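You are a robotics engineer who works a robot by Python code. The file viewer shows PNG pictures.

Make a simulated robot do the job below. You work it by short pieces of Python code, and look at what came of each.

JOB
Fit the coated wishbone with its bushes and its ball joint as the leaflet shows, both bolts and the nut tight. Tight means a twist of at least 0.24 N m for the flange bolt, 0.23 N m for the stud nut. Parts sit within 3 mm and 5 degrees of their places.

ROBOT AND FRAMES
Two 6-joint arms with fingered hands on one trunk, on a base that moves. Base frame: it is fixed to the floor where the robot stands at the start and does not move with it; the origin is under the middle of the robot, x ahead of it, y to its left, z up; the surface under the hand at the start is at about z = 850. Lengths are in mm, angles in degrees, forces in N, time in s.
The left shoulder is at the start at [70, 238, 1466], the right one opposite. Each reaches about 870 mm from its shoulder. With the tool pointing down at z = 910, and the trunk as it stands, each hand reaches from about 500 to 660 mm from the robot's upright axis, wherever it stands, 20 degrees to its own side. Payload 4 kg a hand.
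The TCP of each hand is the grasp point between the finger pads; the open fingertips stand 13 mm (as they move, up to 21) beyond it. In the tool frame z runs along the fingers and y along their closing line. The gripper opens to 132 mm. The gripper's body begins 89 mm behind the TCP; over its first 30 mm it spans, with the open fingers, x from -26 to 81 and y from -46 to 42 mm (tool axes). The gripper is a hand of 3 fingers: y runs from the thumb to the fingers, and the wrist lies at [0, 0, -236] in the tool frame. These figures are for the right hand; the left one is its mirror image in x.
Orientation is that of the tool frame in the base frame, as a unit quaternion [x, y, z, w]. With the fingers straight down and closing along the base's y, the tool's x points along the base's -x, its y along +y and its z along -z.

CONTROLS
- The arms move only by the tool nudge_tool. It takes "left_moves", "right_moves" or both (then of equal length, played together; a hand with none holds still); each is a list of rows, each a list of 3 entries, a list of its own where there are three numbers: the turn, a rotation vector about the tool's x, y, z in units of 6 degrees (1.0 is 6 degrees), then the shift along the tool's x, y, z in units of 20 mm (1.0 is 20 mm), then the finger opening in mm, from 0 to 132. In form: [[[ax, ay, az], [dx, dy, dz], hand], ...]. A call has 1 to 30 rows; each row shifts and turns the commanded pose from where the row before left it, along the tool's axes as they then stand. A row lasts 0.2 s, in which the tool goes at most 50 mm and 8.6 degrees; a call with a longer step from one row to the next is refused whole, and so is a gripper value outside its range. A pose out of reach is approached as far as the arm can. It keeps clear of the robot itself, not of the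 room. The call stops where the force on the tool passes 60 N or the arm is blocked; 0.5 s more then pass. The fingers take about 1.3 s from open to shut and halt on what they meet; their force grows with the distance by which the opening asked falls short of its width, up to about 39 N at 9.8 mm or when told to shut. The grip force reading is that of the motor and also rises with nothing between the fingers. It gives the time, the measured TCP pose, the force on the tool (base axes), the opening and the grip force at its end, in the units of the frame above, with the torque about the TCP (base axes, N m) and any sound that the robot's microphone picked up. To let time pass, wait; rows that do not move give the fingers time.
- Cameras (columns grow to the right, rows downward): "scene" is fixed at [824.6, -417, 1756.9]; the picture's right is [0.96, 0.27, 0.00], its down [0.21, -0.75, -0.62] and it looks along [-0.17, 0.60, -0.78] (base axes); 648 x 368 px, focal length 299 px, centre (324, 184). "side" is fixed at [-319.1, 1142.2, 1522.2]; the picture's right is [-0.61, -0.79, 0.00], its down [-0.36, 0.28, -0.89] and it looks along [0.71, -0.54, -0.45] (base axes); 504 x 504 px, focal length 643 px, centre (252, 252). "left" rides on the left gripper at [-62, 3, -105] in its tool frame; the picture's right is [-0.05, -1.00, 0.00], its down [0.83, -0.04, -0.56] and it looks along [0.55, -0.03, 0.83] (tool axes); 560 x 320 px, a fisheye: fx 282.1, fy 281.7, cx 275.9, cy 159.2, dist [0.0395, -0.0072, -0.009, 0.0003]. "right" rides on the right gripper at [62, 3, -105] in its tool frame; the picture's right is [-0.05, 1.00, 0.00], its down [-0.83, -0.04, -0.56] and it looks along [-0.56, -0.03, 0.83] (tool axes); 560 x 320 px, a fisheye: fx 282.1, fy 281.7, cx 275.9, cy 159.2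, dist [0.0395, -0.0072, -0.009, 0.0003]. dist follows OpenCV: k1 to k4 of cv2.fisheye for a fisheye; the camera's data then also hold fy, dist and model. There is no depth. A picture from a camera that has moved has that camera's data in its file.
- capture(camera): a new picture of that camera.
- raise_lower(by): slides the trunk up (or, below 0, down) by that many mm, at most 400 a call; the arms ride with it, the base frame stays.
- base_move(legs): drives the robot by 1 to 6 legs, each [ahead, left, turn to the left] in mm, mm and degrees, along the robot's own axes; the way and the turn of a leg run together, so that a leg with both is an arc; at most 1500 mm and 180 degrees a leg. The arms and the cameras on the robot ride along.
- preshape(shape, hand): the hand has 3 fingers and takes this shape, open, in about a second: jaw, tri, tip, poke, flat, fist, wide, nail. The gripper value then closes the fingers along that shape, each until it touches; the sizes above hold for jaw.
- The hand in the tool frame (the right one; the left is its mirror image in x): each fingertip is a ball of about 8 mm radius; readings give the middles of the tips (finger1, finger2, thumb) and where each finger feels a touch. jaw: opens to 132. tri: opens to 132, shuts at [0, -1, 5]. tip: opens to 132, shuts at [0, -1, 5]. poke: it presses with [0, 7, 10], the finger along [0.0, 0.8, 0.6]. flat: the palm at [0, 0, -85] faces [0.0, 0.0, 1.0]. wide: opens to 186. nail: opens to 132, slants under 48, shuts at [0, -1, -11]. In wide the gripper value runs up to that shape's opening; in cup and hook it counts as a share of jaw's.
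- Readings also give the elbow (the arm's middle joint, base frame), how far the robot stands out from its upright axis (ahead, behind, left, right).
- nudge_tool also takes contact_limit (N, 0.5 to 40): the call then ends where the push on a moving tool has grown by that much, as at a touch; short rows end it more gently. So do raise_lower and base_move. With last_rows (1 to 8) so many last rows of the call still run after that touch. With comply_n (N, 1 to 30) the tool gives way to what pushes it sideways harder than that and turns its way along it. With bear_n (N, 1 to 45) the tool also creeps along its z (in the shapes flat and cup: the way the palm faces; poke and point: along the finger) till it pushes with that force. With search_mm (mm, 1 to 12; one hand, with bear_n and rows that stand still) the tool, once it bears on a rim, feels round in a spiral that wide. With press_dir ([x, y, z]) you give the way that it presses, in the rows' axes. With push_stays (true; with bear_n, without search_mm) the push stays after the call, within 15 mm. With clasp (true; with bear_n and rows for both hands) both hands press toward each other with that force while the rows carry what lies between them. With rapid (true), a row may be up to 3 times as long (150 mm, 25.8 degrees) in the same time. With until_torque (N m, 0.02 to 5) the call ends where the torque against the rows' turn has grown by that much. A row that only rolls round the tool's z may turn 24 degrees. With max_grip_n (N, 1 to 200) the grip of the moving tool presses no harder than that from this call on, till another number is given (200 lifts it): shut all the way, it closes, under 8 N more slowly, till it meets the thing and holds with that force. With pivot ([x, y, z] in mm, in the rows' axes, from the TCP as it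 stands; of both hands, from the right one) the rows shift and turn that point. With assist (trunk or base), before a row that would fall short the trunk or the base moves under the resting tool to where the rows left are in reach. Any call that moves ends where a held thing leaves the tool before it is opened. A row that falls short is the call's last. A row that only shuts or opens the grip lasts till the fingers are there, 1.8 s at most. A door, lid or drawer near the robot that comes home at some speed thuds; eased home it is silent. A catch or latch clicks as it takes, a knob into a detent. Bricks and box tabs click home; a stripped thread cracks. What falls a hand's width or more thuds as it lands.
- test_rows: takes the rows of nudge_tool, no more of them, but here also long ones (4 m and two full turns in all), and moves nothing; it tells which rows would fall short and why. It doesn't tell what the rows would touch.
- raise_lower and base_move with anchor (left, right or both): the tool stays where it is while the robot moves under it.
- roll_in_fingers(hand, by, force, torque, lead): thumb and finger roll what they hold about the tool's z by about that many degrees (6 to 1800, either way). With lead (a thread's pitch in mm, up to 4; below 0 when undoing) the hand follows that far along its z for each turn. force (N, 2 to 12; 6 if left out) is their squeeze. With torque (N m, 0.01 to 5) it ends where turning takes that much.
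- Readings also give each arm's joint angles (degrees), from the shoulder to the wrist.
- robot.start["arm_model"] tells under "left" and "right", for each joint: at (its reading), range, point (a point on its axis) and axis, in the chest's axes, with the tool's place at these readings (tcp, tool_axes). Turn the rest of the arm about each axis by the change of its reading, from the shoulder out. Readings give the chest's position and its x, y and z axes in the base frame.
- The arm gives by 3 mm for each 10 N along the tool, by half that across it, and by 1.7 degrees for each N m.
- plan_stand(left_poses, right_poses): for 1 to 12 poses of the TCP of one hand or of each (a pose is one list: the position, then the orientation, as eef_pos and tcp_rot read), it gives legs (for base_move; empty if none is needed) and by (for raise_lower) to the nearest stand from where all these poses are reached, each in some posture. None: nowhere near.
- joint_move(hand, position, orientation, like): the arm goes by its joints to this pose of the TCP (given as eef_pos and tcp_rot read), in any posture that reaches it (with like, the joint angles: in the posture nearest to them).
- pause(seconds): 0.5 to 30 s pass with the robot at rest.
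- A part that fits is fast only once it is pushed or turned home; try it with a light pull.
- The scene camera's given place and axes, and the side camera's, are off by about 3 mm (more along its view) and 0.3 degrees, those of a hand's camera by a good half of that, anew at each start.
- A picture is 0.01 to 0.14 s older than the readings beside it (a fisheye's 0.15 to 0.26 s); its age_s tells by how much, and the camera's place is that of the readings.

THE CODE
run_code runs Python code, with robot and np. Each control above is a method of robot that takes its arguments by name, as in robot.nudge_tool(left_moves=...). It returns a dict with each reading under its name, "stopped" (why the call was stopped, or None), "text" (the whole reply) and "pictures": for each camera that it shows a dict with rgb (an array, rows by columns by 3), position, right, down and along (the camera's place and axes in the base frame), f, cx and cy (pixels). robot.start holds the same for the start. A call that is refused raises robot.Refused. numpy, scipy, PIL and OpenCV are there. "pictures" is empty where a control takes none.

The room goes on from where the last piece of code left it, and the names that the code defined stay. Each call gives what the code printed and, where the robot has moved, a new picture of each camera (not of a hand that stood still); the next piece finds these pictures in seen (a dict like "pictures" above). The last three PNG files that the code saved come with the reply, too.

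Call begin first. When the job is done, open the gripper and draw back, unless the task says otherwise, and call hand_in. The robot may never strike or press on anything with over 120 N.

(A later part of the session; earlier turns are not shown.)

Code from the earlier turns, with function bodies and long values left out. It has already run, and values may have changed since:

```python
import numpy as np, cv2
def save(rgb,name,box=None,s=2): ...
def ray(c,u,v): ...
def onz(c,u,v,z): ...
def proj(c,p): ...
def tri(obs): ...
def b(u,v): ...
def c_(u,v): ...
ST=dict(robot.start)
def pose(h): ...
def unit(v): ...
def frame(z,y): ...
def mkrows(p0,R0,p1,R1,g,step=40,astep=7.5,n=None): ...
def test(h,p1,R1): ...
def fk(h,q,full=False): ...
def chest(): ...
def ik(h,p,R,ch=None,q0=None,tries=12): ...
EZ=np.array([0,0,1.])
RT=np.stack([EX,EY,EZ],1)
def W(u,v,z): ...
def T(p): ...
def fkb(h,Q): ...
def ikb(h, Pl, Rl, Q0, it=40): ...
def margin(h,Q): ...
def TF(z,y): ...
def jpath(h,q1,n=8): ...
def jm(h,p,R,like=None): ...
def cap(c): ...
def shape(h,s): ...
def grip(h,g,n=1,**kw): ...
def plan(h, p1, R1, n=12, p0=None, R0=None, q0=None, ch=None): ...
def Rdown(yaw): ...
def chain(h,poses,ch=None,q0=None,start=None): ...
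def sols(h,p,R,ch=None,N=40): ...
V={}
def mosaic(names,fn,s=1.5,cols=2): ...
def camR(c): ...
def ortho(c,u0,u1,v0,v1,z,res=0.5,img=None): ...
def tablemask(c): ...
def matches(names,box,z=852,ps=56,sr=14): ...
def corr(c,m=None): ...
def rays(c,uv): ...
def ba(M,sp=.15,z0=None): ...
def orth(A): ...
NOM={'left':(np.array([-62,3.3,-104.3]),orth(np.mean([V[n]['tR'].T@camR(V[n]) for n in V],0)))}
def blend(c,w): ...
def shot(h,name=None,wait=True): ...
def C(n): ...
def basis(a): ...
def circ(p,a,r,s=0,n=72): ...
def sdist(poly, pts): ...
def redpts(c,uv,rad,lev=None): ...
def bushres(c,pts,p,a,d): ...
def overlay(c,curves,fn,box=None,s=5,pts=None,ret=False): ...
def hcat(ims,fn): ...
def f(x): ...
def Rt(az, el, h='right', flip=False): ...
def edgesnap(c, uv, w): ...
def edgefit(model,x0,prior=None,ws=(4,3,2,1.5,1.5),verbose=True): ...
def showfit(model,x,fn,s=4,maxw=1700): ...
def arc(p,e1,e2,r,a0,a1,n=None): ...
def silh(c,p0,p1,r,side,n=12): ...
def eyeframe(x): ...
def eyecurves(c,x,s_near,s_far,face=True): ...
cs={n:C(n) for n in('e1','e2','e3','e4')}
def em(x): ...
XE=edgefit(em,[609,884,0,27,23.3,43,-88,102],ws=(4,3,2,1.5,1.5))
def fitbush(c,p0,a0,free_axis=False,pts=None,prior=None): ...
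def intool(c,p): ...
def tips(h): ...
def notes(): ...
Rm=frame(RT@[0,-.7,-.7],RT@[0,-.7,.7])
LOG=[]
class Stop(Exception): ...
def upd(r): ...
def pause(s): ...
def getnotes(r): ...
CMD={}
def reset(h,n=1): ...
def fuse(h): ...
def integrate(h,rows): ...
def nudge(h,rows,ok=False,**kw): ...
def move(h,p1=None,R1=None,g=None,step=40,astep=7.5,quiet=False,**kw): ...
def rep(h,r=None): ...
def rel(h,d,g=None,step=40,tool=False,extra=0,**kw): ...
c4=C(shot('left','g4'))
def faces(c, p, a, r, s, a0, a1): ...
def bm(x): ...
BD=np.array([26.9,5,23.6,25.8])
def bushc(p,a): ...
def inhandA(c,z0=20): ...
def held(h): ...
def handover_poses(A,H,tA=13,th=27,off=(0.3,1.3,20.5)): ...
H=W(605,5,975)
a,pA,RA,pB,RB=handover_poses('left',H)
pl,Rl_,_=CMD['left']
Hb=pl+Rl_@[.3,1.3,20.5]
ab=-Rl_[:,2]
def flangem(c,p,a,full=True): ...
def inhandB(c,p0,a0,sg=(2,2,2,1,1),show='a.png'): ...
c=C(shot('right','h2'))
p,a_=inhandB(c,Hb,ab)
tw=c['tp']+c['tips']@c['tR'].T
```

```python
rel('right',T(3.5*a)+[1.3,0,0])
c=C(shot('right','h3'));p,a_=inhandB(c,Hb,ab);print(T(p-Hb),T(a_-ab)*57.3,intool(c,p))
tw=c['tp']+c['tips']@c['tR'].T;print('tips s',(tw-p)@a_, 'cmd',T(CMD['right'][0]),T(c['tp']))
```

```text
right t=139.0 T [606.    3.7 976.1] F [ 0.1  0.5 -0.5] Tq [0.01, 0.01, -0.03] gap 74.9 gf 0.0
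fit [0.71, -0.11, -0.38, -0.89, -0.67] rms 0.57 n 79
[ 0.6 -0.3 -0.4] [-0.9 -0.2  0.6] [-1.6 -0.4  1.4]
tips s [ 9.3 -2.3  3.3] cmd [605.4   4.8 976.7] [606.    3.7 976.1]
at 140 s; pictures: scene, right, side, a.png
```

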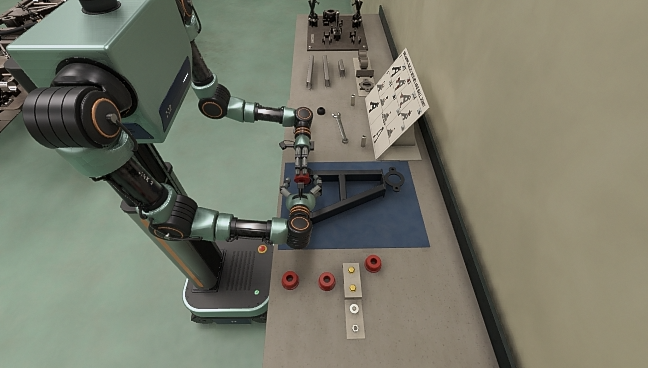

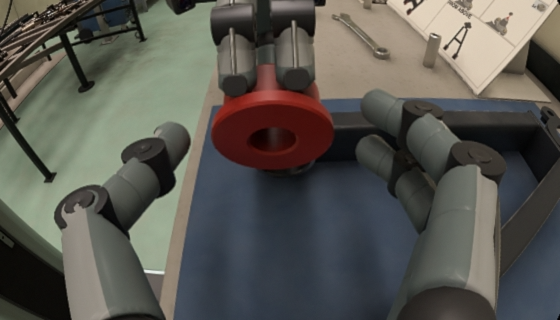

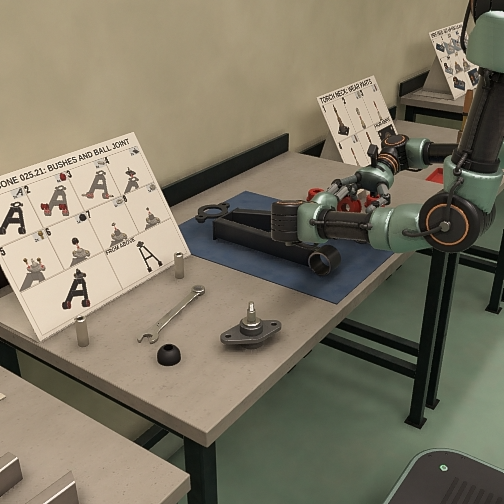

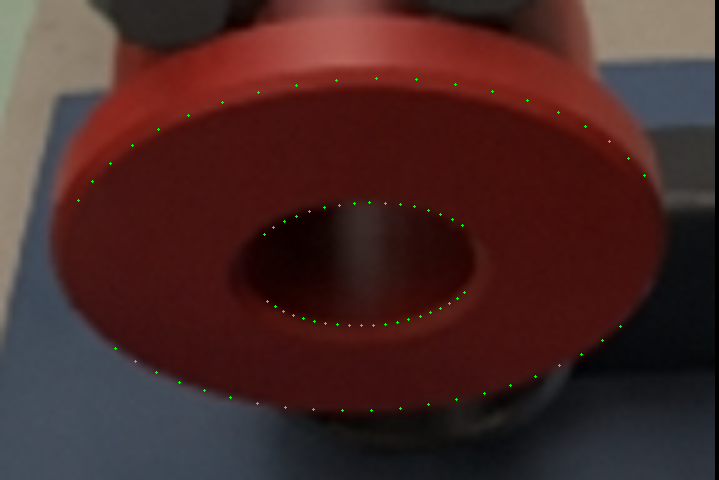

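```python
def TC(c):
    c=V[c] if isinstance(c,str) else c
    d=dict(c);o,Rc=NOM[c['hand']];d['position']=o.copy();d['right'],d['down'],d['along']=Rc.T;d=corr(d);return d
grip('right',0,max_grip_n=10);tips('right');tips('left');rep('right');rep('left')
c=TC(shot('right','h4'));aB=RB.T@a;p,a_=inhandB(c,np.array([-1,.5,2.]),aB);print(p,a_*57.3,aB*57.3)
print('tips s',(c['tips']-p)@a_,'touch s',(np.array(ST['right_touch'])-p)@a_)
```

```text
tips [[11.3, 30.0, 5.3], [-12.2, 31.5, 5.4], [-0.1, -33.1, 3.9]] touch [[8.7, 24.5, 4.4], [-8.9, 25.0, 7.6], [0.2, -26.6, 4.1]] gap 46.5 gf 9.9
   tips [[-11.9, 25.9, 6.2], [12.1, 27.9, 4.7], [-0.7, -26.9, 4.4]] touch [[-9.2, 21.1, 5.5], [10.5, 22.8, 5.8], [1.5, -21.7, 4.7]] gap 37.0 gf 15.2
right t=141.2 T [605.8   3.7 976.1] F [-0.5 -1.1 -0.1] Tq [-0.0, 0.02, -0.03] gap 46.5 gf 9.9
left t=141.2 T [603.5  25.8 975.9] F [ 1.3  0.4 -0.1] Tq [0.01, -0.01, 0.06] gap 37.0 gf 15.2
fit [-2.05, 0.05, 2.58, 1.02, 0.22] rms 0.54 n 80
[-3.   0.6  4.6] [26.2 -1.  50.9] [26.  -0.  51.1]
Traceback (most recent call last):
  File "code38", line 7, in <module>
    print('tips s',(c['tips']-p)@a_,'touch s',(np.array(ST['right_touch'])-p)@a_)
                                                        ~~^^^^^^^^^^^^^^^
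KeyError: 'right_touch'
at 142 s; pictures: scene, right, side, a.png
```

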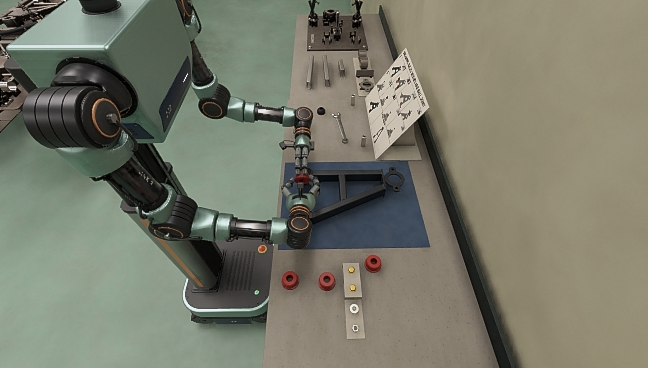

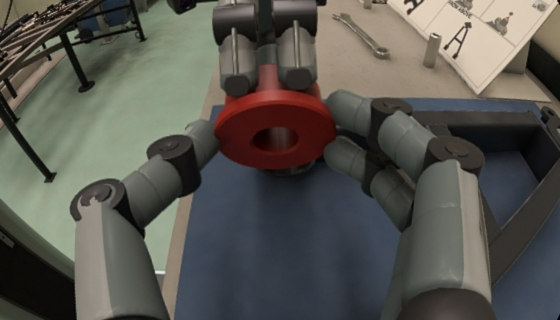

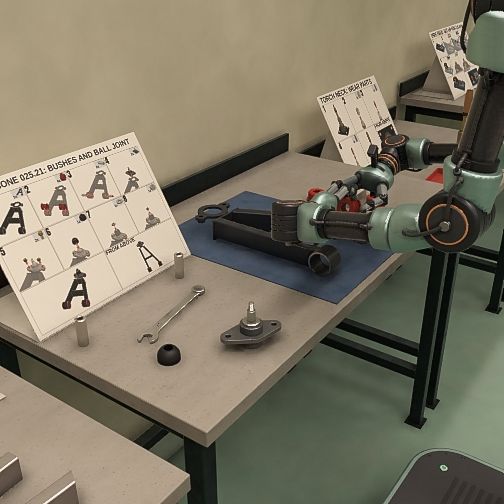

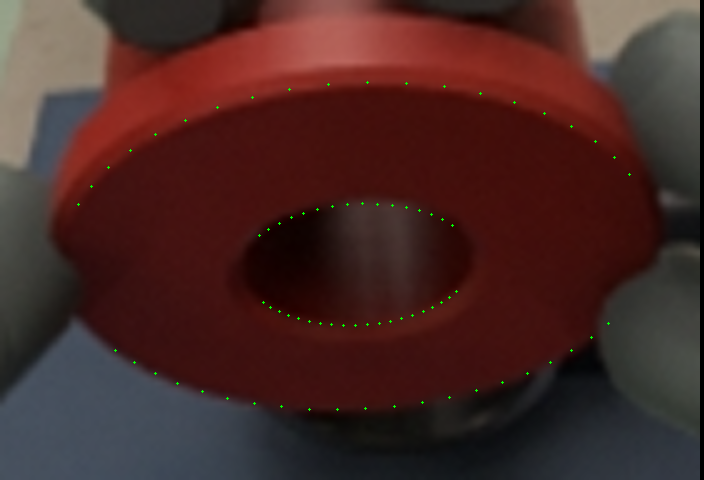

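```python
def upd(r):
    if 'left_eef_pos' in r and 'left_finger_gap' in r and not r['text'].rstrip().endswith('xx'):
        if 'taken' not in r['text']:
            for k in('left_touch','right_touch','left_mean force','right_mean force'): ST.pop(k,None)
    for k,v in r.items():
        if k!='pictures': ST[k]=v
    LOG.append({k:v for k,v in r.items() if k!='pictures'})
    n=getnotes(r)
    if n: print('   !!',n)
    return r
grip('right',0,max_grip_n=12,n=2);tips('right')
grip('left',0,max_grip_n=2,n=3);tips('left');tips('right')
grip('left',41,n=2,ok=True);tips('left');tips('right')
grip('left',62,ok=True);tips('right')
c=TC(shot('right','h5'));p,a_=inhandB(c,p,aB,sg=(2,2,2,4,4));print(p,a_*57.3,aB*57.3)
```

```text
tips [[12.1, 28.9, 4.8], [-12.3, 29.9, 4.8], [-0.8, -33.1, 4.2]] touch [[9.4, 24.4, 3.7], [-9.6, 25.4, 8.5], [-0.6, -26.6, 3.6]] gap 45.5 gf 11.9
   tips [[-11.9, 27.3, 6.5], [11.7, 28.3, 5.9], [0.0, -29.3, 3.5]] touch [[-9.0, 21.0, 5.3], [9.4, 21.7, 4.7], [0.9, -21.8, 4.4]] gap 38.6 gf 2.5
   tips [[12.1, 28.9, 4.8], [-12.3, 29.9, 4.8], [-0.8, -33.1, 4.2]] touch [[8.5, 24.5, 4.5], [-9.1, 25.7, 7.6], [-1.2, -25.9, 4.1]] gap 45.5 gf 12.0
   tips [[-11.9, 28.1, 6.0], [12.0, 30.7, 5.2], [0.7, -30.7, 4.1]] touch [None, [10.7, 21.9, 5.1], None] gap 41.0 gf 0.1
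   tips [[12.1, 28.9, 4.8], [-12.3, 29.9, 4.8], [-0.8, -33.1, 4.2]] touch [[9.3, 25.6, 4.1], [-9.4, 26.8, 7.5], [-1.3, -25.9, 4.4]] gap 45.4 gf 11.9
   tips [[12.1, 30.4, 5.0], [-12.3, 29.9, 4.8], [-0.8, -33.1, 4.2]] touch [[9.2, 25.6, 4.6], [-8.5, 26.0, 8.4], [-0.9, -24.5, 4.0]] gap 45.2 gf 12.1
fit [0.8, -0.21, -1.24, -0.26, 3.4] rms 0.61 n 79
[-2.3  0.3  3.3] [29.   0.3 49.4] [26.  -0.  51.1]
at 145 s; pictures: scene, left, side, a.png
```

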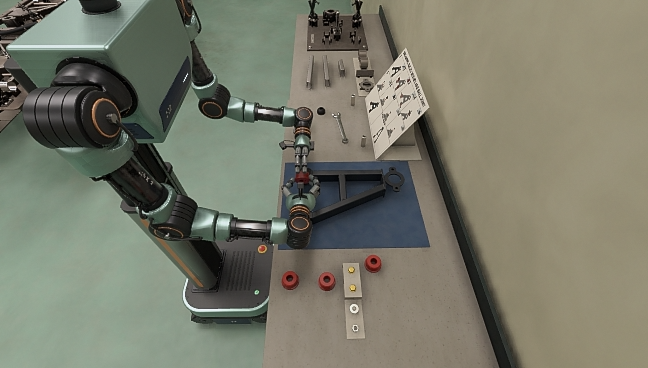

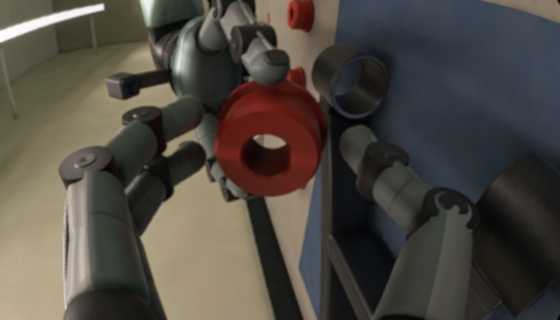

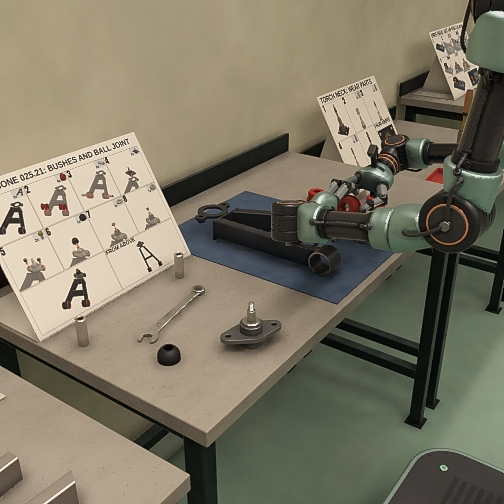

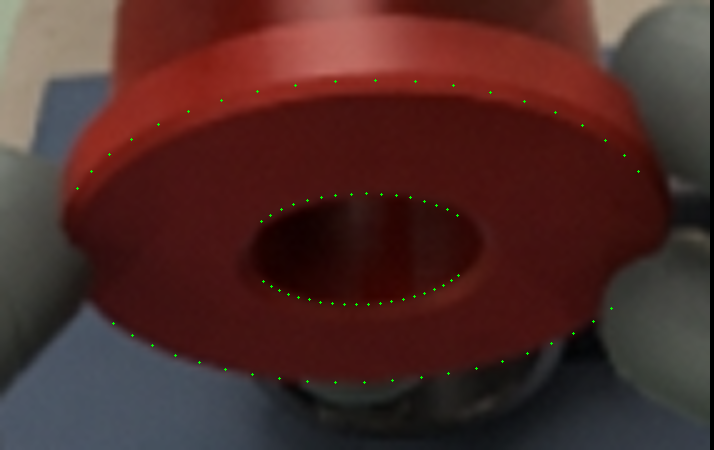

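```python
rel('left',[0,0,-70],tool=True,step=20)
move('left',W(606,210,985),Rt(-90,30,'left'),g=100)
held('right')
c=TC(shot('right','h6'));pI,aI=inhandB(c,p,a_,sg=(2,2,2,4,4));print(pI,aI*57.3)
def bushfull(c,p,a):
    s=np.cross(a,p-c['position'])
    return [faces(c,p,a,26.1,0,120,240),faces(c,p,a,26.3,0,-60,60),faces(c,p,a,10.7,0,130,230),faces(c,p,a,10.3,.8,-60,60),faces(c,p,a,22.1,25.7,130,230),(c,silh(c,p+a*11,p+a*22,23.7,s,6)),(c,silh(c,p+a*11,p+a*22,23.7,-s,6))]
def inhandB(c,p0,a0,sg=(2,2,2,4,4),show='a.png',full=True):
    a,e1,e2=basis(a0)
    def un(x): return p0+x[:3],unit(a+np.radians(x[3])*e1+np.radians(x[4])*e2)
    m=lambda x:bushfull(c,*un(x))[:7 if full else 4]
    x=edgefit(m,np.zeros(5),prior=lambda x:x/np.array(sg),ws=(4,3,2,1.5))
    if show: showfit(m,x,show,s=5)
    return un(x)
pI,aI=inhandB(c,pI,aI);print(pI,aI*57.3)
```

```text
left t=147.0 T [602.3  93.4 992.1] F [-0.3  0.2  0. ] Tq [-0.0, 0.02, 0.02] gap 61.4 gf 0.0
left t=149.9 T [605.2 211.4 985. ] err [-0.8  1.4  0. ] ang 0.4 F [ 0.1  0.7 -0.6] gap 98.7 gf 0.1
    right gap 45.2 touch [[9.0, 24.9, 3.4], [-9.2, 26.3, 7.5], [-1.0, -25.5, 3.6]]
fit [-0.05, 0.03, 0.21, 0.16, -0.18] rms 0.58 n 80
[-2.3  0.4  3.6] [28.8  0.1 49.5]
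fit [-0.14, 0.18, 0.24, -0.25, -0.25] rms 0.63 n 106
[-2.4  0.5  3.8] [28.6  0.3 49.6]
at 150 s; pictures: scene, left, side, a.png
```

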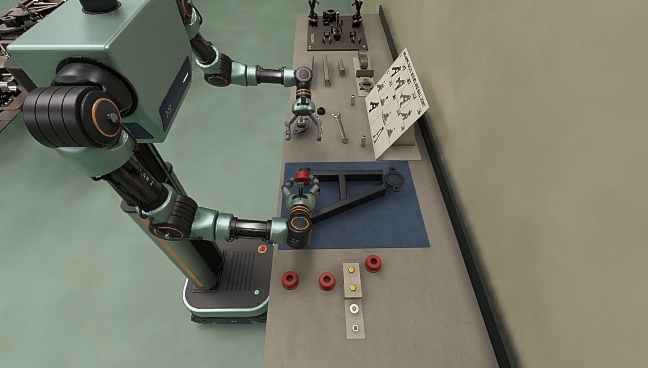

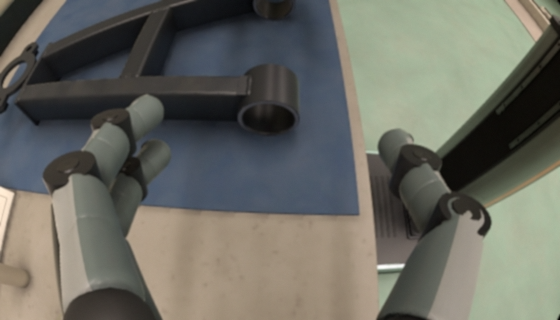

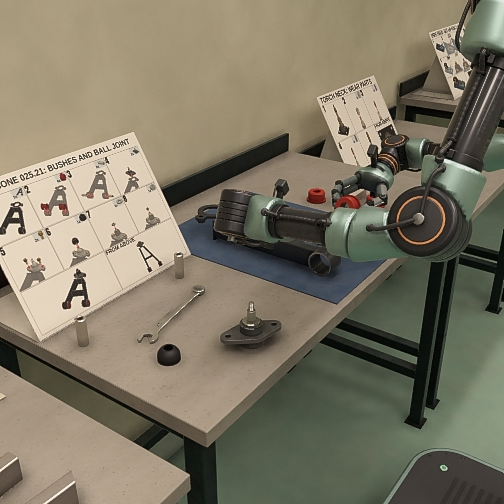

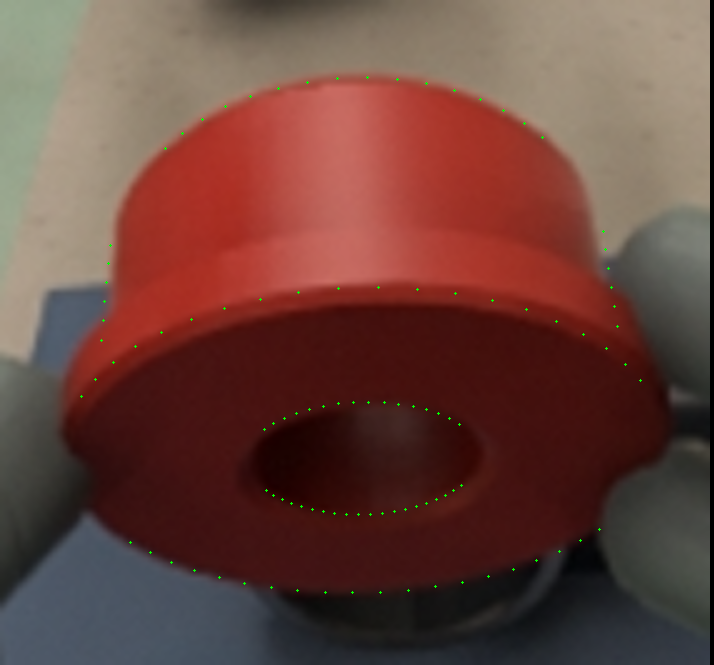

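```python
def align(aI,aw,yw):
    # tool rotation that puts the held axis aI (tool frame) on aw, with the closing line near yw
    A=frame(aI,[0,1,0]);B=frame(aw,yw);return B@A.T
oE,aE,eE=eyeframe(XE)
pI=pI-1.0*unit(pI-TC('h6')['position'])
Rins=align(aI,aE,eE)
def bushpose(s,R,pI,du=0,dz=0): return oE+aE*s+eE*du+EZ*dz-R@pI
sM=XE[7]-XE[5]/2
p1=bushpose(sM-5-25.8,Rins,pI)
chain('right',[(p1+[0,0,60]-10*aE,Rins),(p1,Rins),(p1+20*aE,Rins)])
move('right',p1+[0,0,60]-10*aE,Rins,step=12,astep=4);held('right')
move('right',p1+[0,0,5],Rins,step=10);held('right')
move('right',p1,Rins,step=2,contact_limit=3);held('right')
move('left',W(609,170,935),Rt(-90,20,'left'))
c=C(shot('right','i1'));cl=C(shot('left','i1l'))
def eyec(s0,s1): return [circ(oE+aE*s,aE,r) for s in(s0,s1) for r in(XE[3],XE[4])]
def heldbush(h,pI,aI):
    p,R=pose(h);return p+R@pI,R@aI
cur=eyec(sM,sM+XE[5])+bushc(*heldbush('right',pI,aI))
hcat([overlay(c,cur,None,s=4),overlay(cl,cur,None,s=6)],'a.png')
```

```text
[608.6  37.8 944.2] err 0.0 margin 12.0 [  1.1 -11.    0.   83.   49.1 -86.6  -4.7]
   [608.6  47.8 884.2] err 0.0 margin 12.1 [  4.7 -10.3   0.   67.3  51.1 -78.5 -13.8]
   [608.5  67.8 884.2] err 0.0 margin 10.4 [  5.1 -12.6   0.   66.   49.  -77.1 -13.8]
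   !! ["right hand out of reach, approached as far as the arm can: row 5 (row 5: the arm would meet the robot's body; short by 4.0 mm and 1.0 degrees)"]
right t=152.5 T [610.3  34.8 948.1] err [ 1.7 -3.1  3.9] ang 1.4 F [-0.1  0.  -0.1] gap 45.2 gf 11.6
    right gap 45.2 touch [[7.2, 24.9, 4.1], [-8.4, 24.3, 8.4], [-0.4, -25.5, 4.3]]
   !! ["right hand out of reach, approached as far as the arm can: row 2 (row 2: the arm would meet the robot's body; short by 6.0 mm and 0.0 degrees)"]
right t=153.2 T [609.4  37.2 934.7] err [  0.8 -10.7  45.5] ang 0.9 F [ 0.7 -0.1  0.4] gap 45.2 gf 12.0
    right gap 45.2 touch [[7.8, 25.3, 3.9], [-8.7, 25.9, 7.8], [-1.6, -25.4, 3.7]]
right t=158.8 T [610.2  45.4 887.2] err [ 1.6 -2.5  3. ] ang 0.3 F [ 0.2 -1.4 -0.3] gap 45.3 gf 12.0
    right gap 45.3 touch [[8.1, 25.2, 2.9], [-9.1, 25.0, 8.4], [-2.1, -24.8, 4.1]]
left t=159.8 T [607.4 170.7 934. ] err [-1.6  0.7 -1. ] ang 0.3 F [-1.   0.3  0. ] gap 98.7 gf 0.0
at 161 s; pictures: scene, right, left, side, a.png
```

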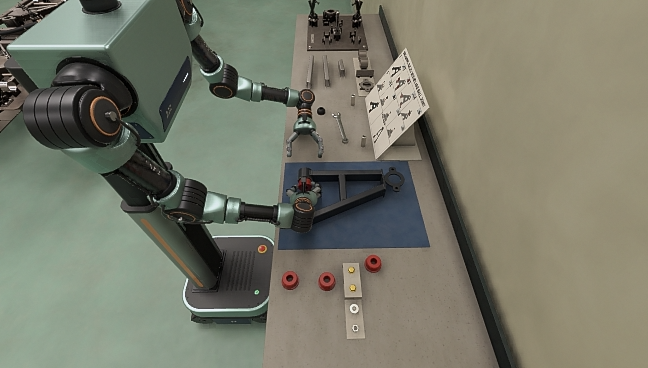

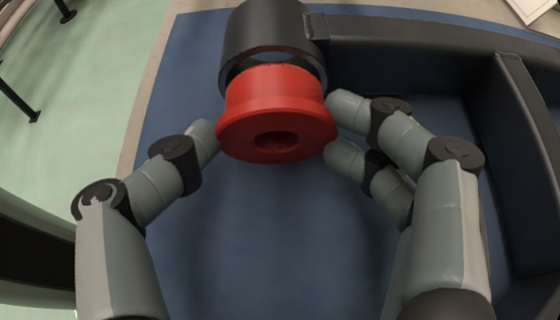

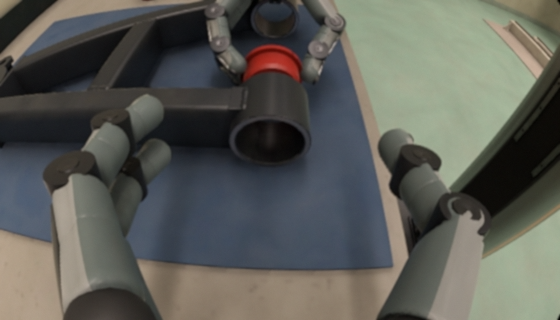

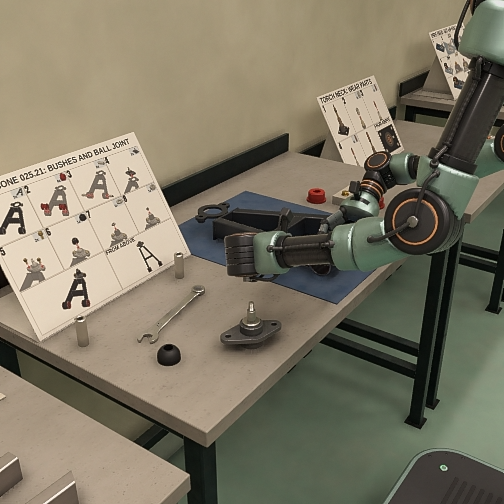

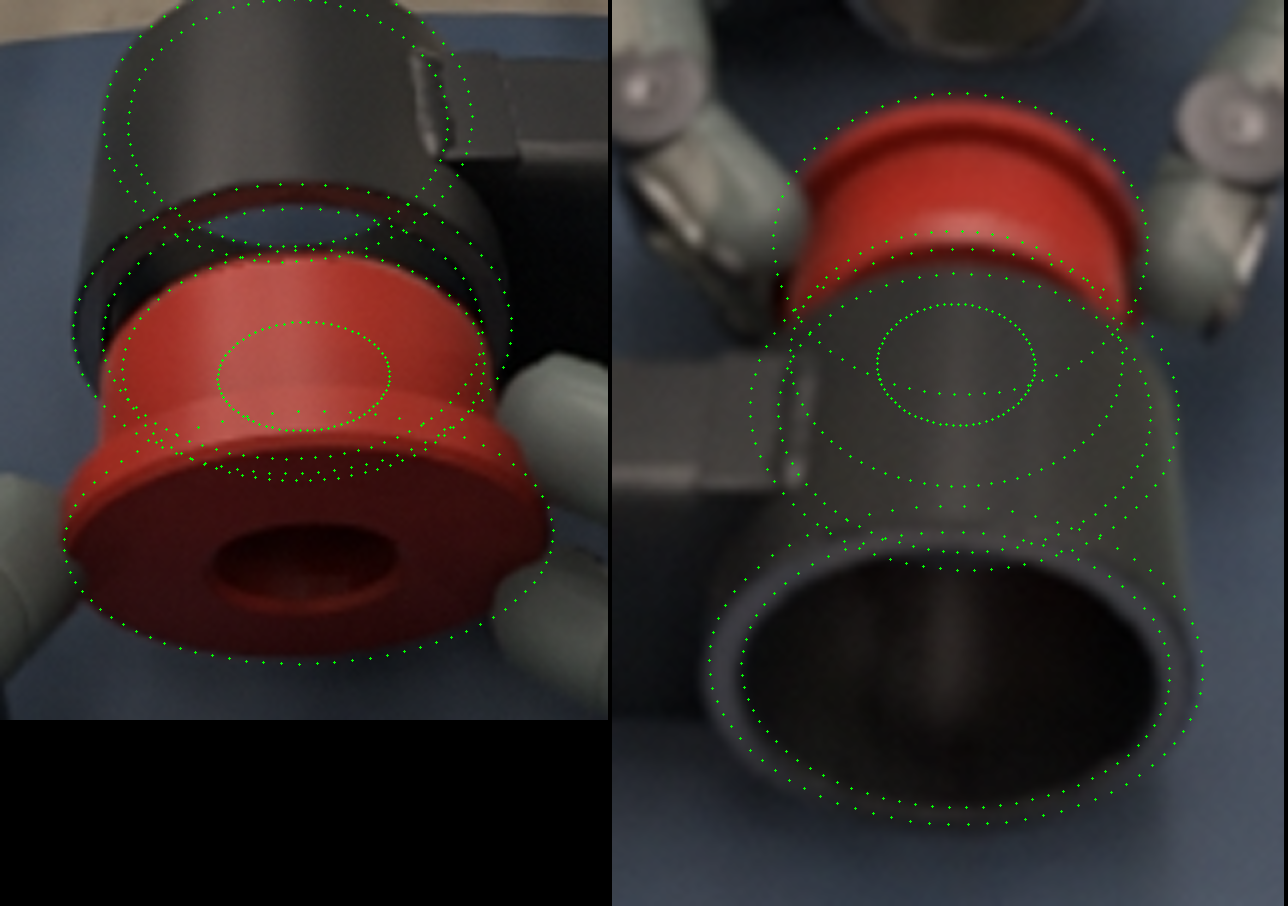

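```python
rel('left',[0,30,50])
rel('right',[0,-20,20],step=8);held('right')
def base(legs,**kw):
    r=upd(robot.base_move(legs=legs,**kw));reset('left');reset('right');x,y,hd=ST['robot x, y, heading'];print('base',T([x,y,0])[:2],hd,'chest z',ST['chest position'][2]);return r
base([[0,90,0]],anchor='both');held('right');rep('right');rep('left')
cs.update({n:C(n) for n in('i1','i1l')})
def em2(x):
    L=x[5];Lf=(x[7]-L/2,x[7]+L/2);o,a,e=eyeframe(x);c=cs['i1']
    return em(x)+eyecurves(cs['i1l'],x,Lf[1],Lf[0])+[(c,arc(o+a*Lf[0],e,EZ,x[3],40,170)),(c,arc(o+a*Lf[0],e,EZ,x[4],50,130))]
XE=edgefit(em2,XE+[0,-.5,0,0,0,0,0,1.5],ws=(4,3,2,1.5,1.5));showfit(em2,XE,'a.png',s=3)
```

```text
left t=161.7 T [608.4 199.6 986. ] F [0.  0.1 0.8] Tq [-0.01, 0.02, 0.03] gap 98.7 gf 0.1
right t=163.0 T [609.9  25.7 908.9] F [-0.3 -0.3 -0.5] Tq [-0.01, -0.02, 0.01] gap 45.3 gf 12.2
    right gap 45.3 touch [[8.0, 25.3, 2.8], [-8.8, 25.2, 8.1], [-0.8, -25.0, 4.2]]
base [196.   87.2] 16.6 chest z 1437.7
    right gap 45.1 touch [[7.3, 25.1, 3.3], [-8.5, 24.9, 8.3], [-1.0, -24.3, 4.0]]
right t=165.6 T [609.4  23.6 906.5] F [ 0.4  0.3 -0.2] Tq [0.03, -0.01, 0.01] gap 45.1 gf 12.2
left t=165.6 T [609.5 197.6 985.6] F [ 0.   0.1 -0.5] Tq [-0.01, -0.02, 0.0] gap 98.7 gf 0.0
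fit [609.45, 880.29, 0.16, 28.31, 24.4, 44.65, -86.99, 103.68] rms 0.72 n 556
at 166 s; pictures: scene, right, left, side, a.png
```

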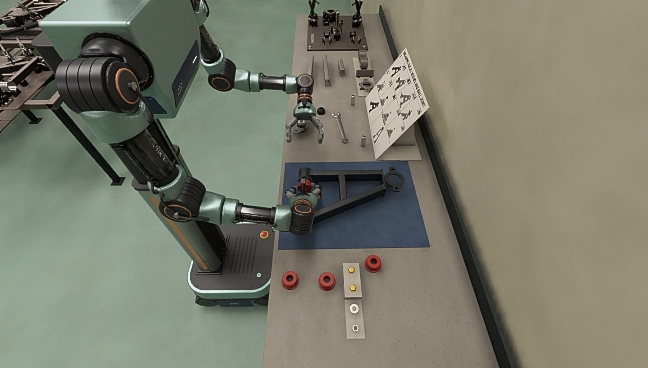

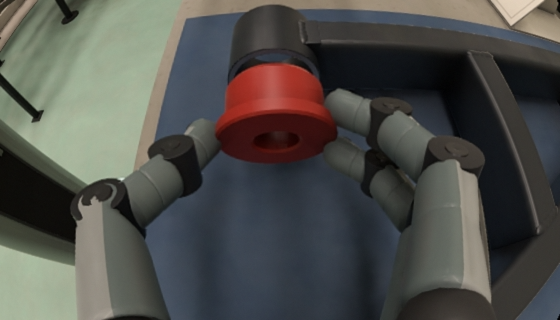

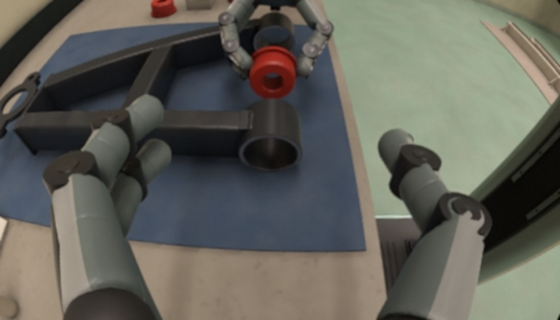

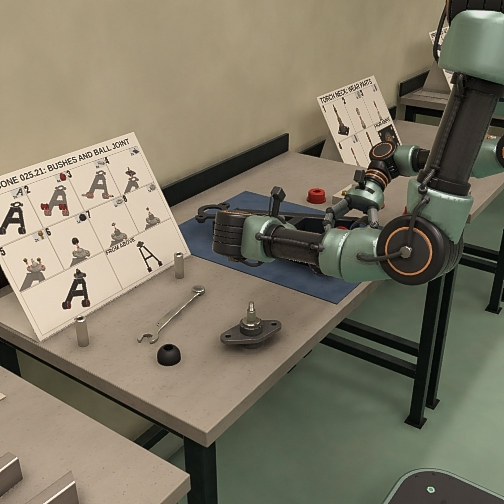

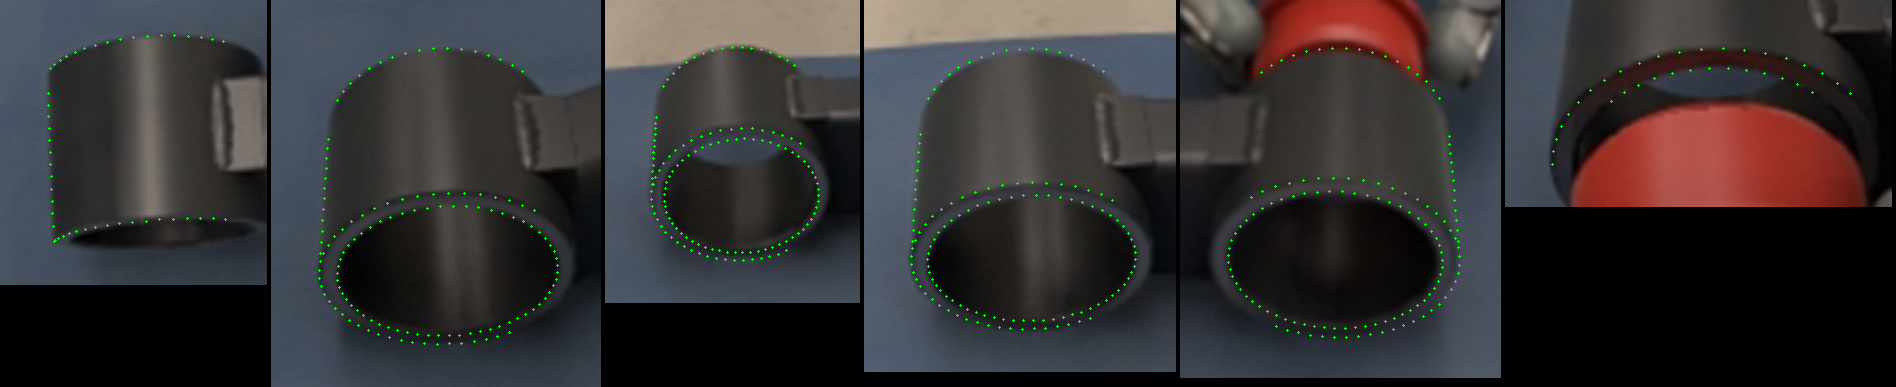

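```python
oE,aE,eE=eyeframe(XE);sM=XE[7]-XE[5]/2
c=TC(shot('right','i2'));pI,aI=inhandB(c,pI,aI,show='b.png');print(pI,aI*57.3)
pI=pI-1.0*unit(pI-c['position'])
Rins=align(aI,aE,eE);p1=bushpose(sM-4-25.8,Rins,pI)
move('right',p1+[0,0,4],Rins,step=6)
move('right',p1,Rins,step=2,contact_limit=3);held('right')
c=C(shot('right','i3'))
cur=eyec(sM,sM+XE[5])[:2]+bushc(*heldbush('right',pI,aI))[:2]
overlay(c,cur,'a.png',s=5);print(T(heldbush('right',pI,aI)[0]))
```

```text
fit [-0.4, 0.14, 0.49, 0.38, 3.92] rms 0.63 n 109
[-2.3  0.7  3.4] [31.9  0.  47.6]
right t=167.5 T [607.8  50.4 888.9] err [-0.7 -0.1  1.7] ang 0.3 F [ 0.3 -0.3 -0.3] gap 45.1 gf 11.9
right t=168.4 T [609.6  51.7 884.5] err [1.  1.3 1.3] ang 0.4 F [-0.1 -1.3  2.8] gap 45.1 gf 11.8
    right gap 45.1 touch [[8.3, 25.3, 2.4], [-8.9, 24.4, 6.9], [-1.0, -25.0, 4.2]]
[610.3  52.8 881.6]
at 169 s; pictures: scene, right, side, b.png, a.png
```

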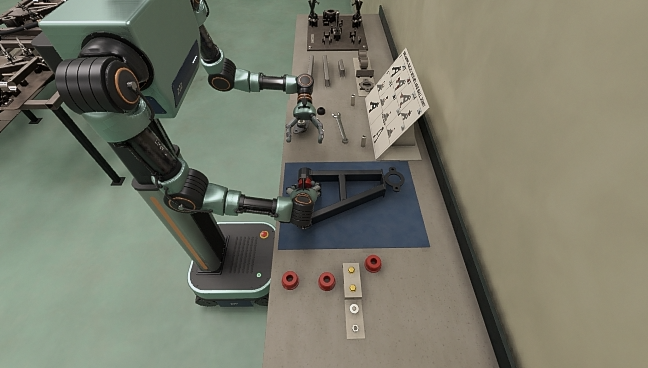

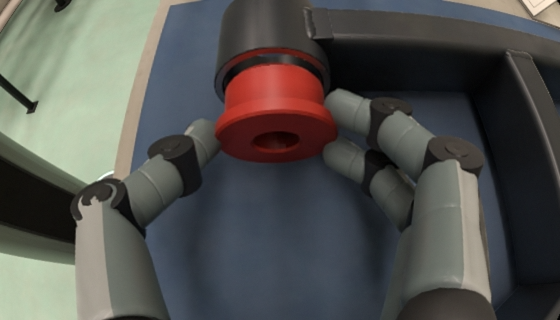

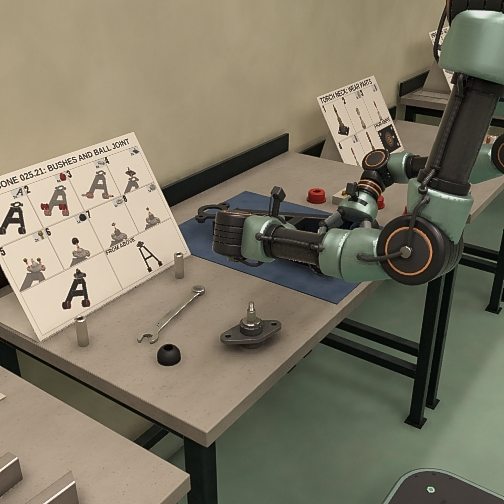

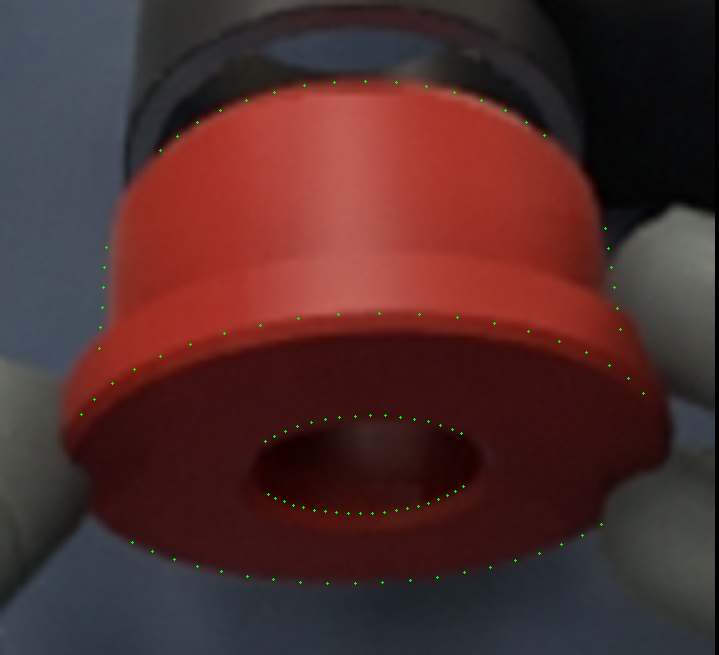

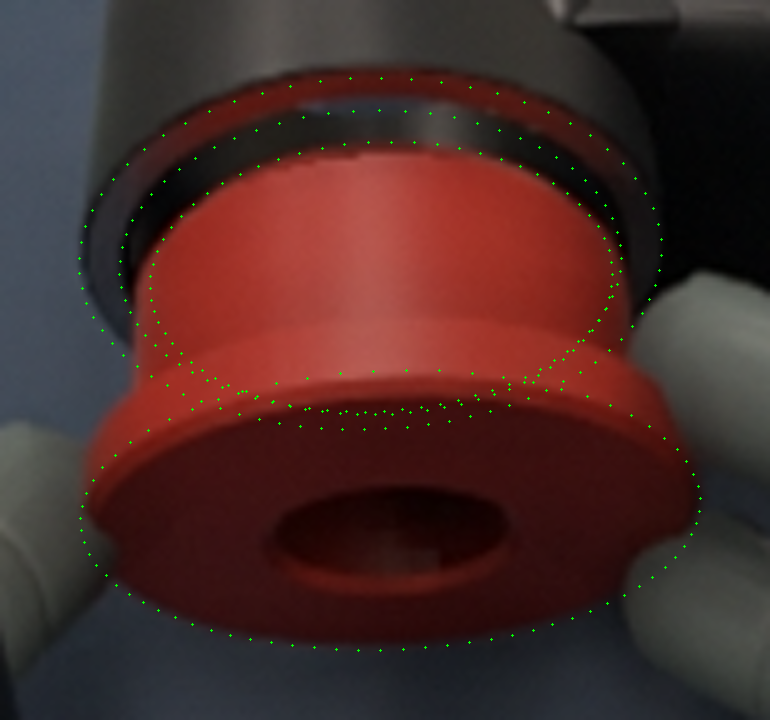

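```python
c=TC('i3');pI2,aI2=inhandB(c,pI,aI,show=None);print(pI2,aI2*57.3)
pI2=pI2-1.0*unit(pI2-c['position'])
pc,Rc,_=CMD['right'];fl=pc+Rc@pI2;print(T(fl))
R2=align(aI2,aE,eE)
move('right',fl+[0,0,2.0]-R2@pI2-0.5*eE,R2)
for i in range(4):
    r=rel('right',T(aE)*4,step=1,contact_limit=4);tips('right')
    if r['stopped']: break
c=C(shot('right','i4'));save(c['rgb'],'a.png',(170,0,390,180),5)
```

```text
fit [-0.56, -0.23, 1.07, -0.64, 0.29] rms 0.66 n 108
[-2.4  0.5  3.6] [32.2  0.6 47.4]
[609.1  51.7 880.1]
right t=169.7 T [609.2  49.8 885.4] err [ 1.1 -0.7  0.2] ang 0.4 F [-1.1  0.3 -0.2] gap 45.0 gf 12.0
right t=171.0 T [609.1  55.1 886.2] F [-1.  -0.1  0.3] Tq [-0.03, -0.02, -0.04] gap 45.0 gf 11.6
   tips [[12.2, 29.1, 4.4], [-12.3, 29.9, 4.8], [-0.8, -33.1, 4.2]] touch [[7.5, 24.9, 2.5], [-9.5, 24.3, 8.0], [-1.7, -25.5, 4.0]] gap 45.0 gf 11.6
right t=172.1 T [608.7  57.3 884.7] F [-0.5 -3.1  0.6] Tq [-0.07, 0.02, -0.03] gap 44.8 gf 11.5
   tips [[11.5, 28.1, 4.0], [-12.3, 29.9, 4.8], [-0.8, -33.1, 4.2]] touch [[6.8, 24.8, 1.8], [-9.3, 26.4, 6.9], [-0.9, -24.7, 4.0]] gap 44.8 gf 11.5
   !! ["stopped in row 4 (right hand): the force on the tool changed by as much as was asked; the commanded pose now lies on the row's line, as far along as the tool got"]
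right t=173.6 T [608.4  59.  883.8] F [-0.3 -2.8 -0.1] Tq [-0.04, -0.02, -0.01] gap 44.4 gf 12.3
   tips [[11.5, 28.1, 4.0], [-12.3, 29.9, 4.8], [0.1, -31.6, 3.7]] touch [[8.1, 24.6, 1.0], [-10.1, 25.8, 7.7], [-1.5, -24.7, 4.1]] gap 44.4 gf 12.3
at 174 s; pictures: scene, right, side, a.png
```

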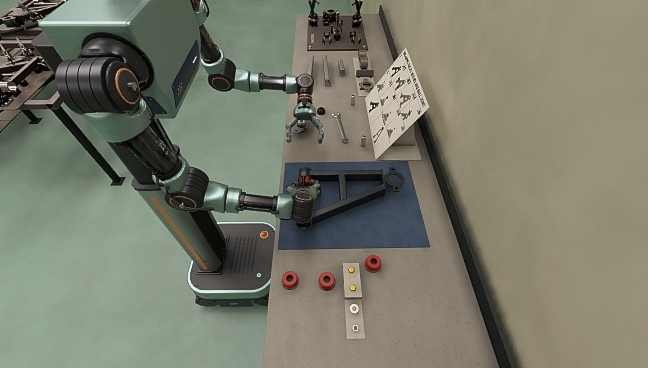

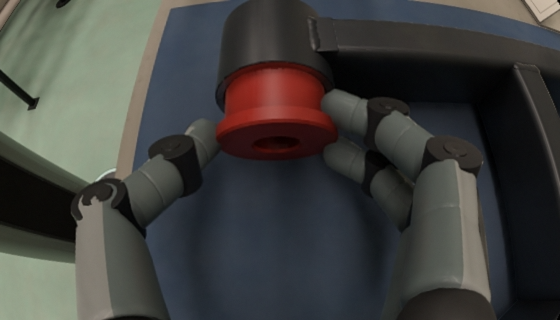

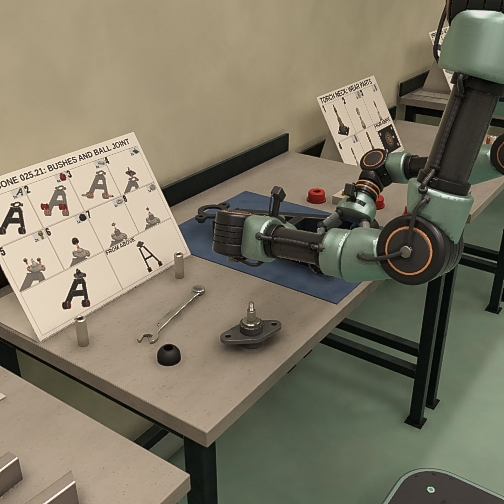

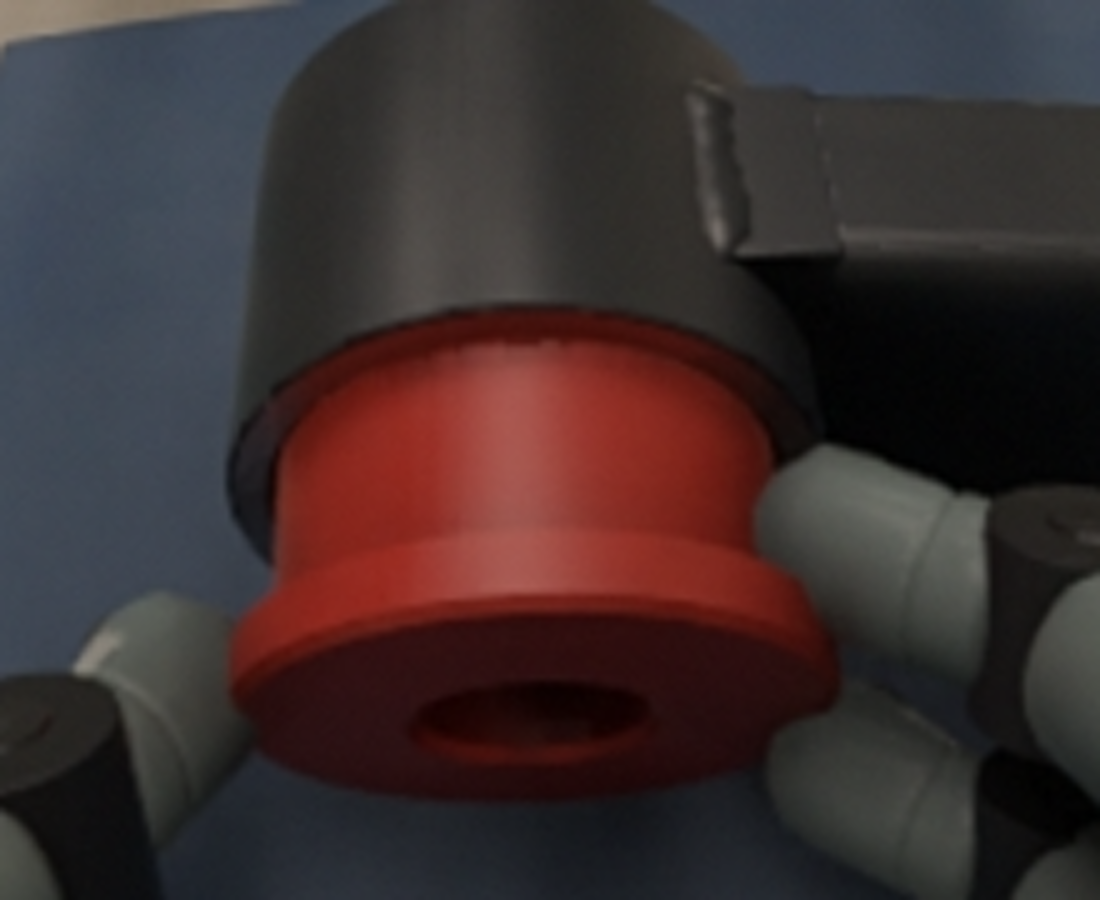

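```python
def relfit(name,pI,aI,s_mouth,sgn,show='a.png'):
    cw=C(name);ct=TC(name)
    # tool pose that goes with the blended camera pose
    Rw=camR(cw)@camR(ct).T;pw=cw['position']-Rw@ct['position']
    p,a=inhandB(ct,pI,aI,sg=(2,2,2,6,6),show=None,full=False)
    P_,A_=pw+Rw@p,Rw@a
    def m(x):
        o=oE+aE*(s_mouth+x[1])+eE*x[0]+EZ*x[2]
        return [(cw,arc(o,eE,EZ,XE[3],35,175)),(cw,silh(cw,o+sgn*aE*4,o+sgn*aE*40,XE[3],-eE))]
    x=edgefit(m,np.zeros(3),prior=lambda x:x/[2,2,.7],ws=(4,3,2,1.5))
    o=oE+aE*(s_mouth+x[1])+eE*x[0]+EZ*x[2];Bm=np.stack([eE,aE*sgn,EZ])
    print('flange rel mouth (u,in,z)',Bm@(P_-o),'nose',Bm@(P_+25.8*A_-o),'axis',Bm@A_*57.3)
    overlay(cw,[k for _,k in m(x)]+[k for _,k in bushfull(cw,P_,A_)],show,s=5);return p,a
p3,a3=relfit('i3',pI2,aI2,sM,1,'b.png')
p4,a4=relfit('i4',pI2,unit([.64,0,.77]),sM,1);print(p4,a4*57.3)
pause(2);rep('right');print(ST['right_mean force']);tips('right')
```

```text
fit [-0.17, -0.18, 0.22, 0.05, 0.33] rms 0.62 n 81
fit [0.11, 1.73, -0.04] rms 0.45 n 38
flange rel mouth (u,in,z) [  0.4 -30.2   1.2] nose [ 0.7 -4.4  1.5] axis [ 0.6 57.3  0.8]
fit [0.79, 0.71, -3.42, -0.22, 0.83] rms 0.60 n 80
fit [0.32, 1.27, 0.29] rms 0.37 n 38
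flange rel mouth (u,in,z) [  0.4 -25.    4. ] nose [0.2 0.7 6.7] axis [-0.4 57.   6. ]
[-1.1  1.2 -0.7] [37.3  0.2 43.5]
right t=176.1 T [608.6  59.  883.9] F [-1.7 -2.8  0.3] Tq [-0.06, 0.04, 0.03] gap 44.1 gf 12.0
[-0.47, -3.36, 0.06]
   tips [[11.7, 27.7, 4.7], [-12.3, 29.9, 4.8], [0.1, -31.6, 3.7]] touch [[8.9, 25.0, 2.5], [-9.0, 26.4, 7.5], [-0.6, -24.9, 4.1]] gap 44.1 gf 12.0
at 176 s; pictures: scene, side, b.png, a.png
```

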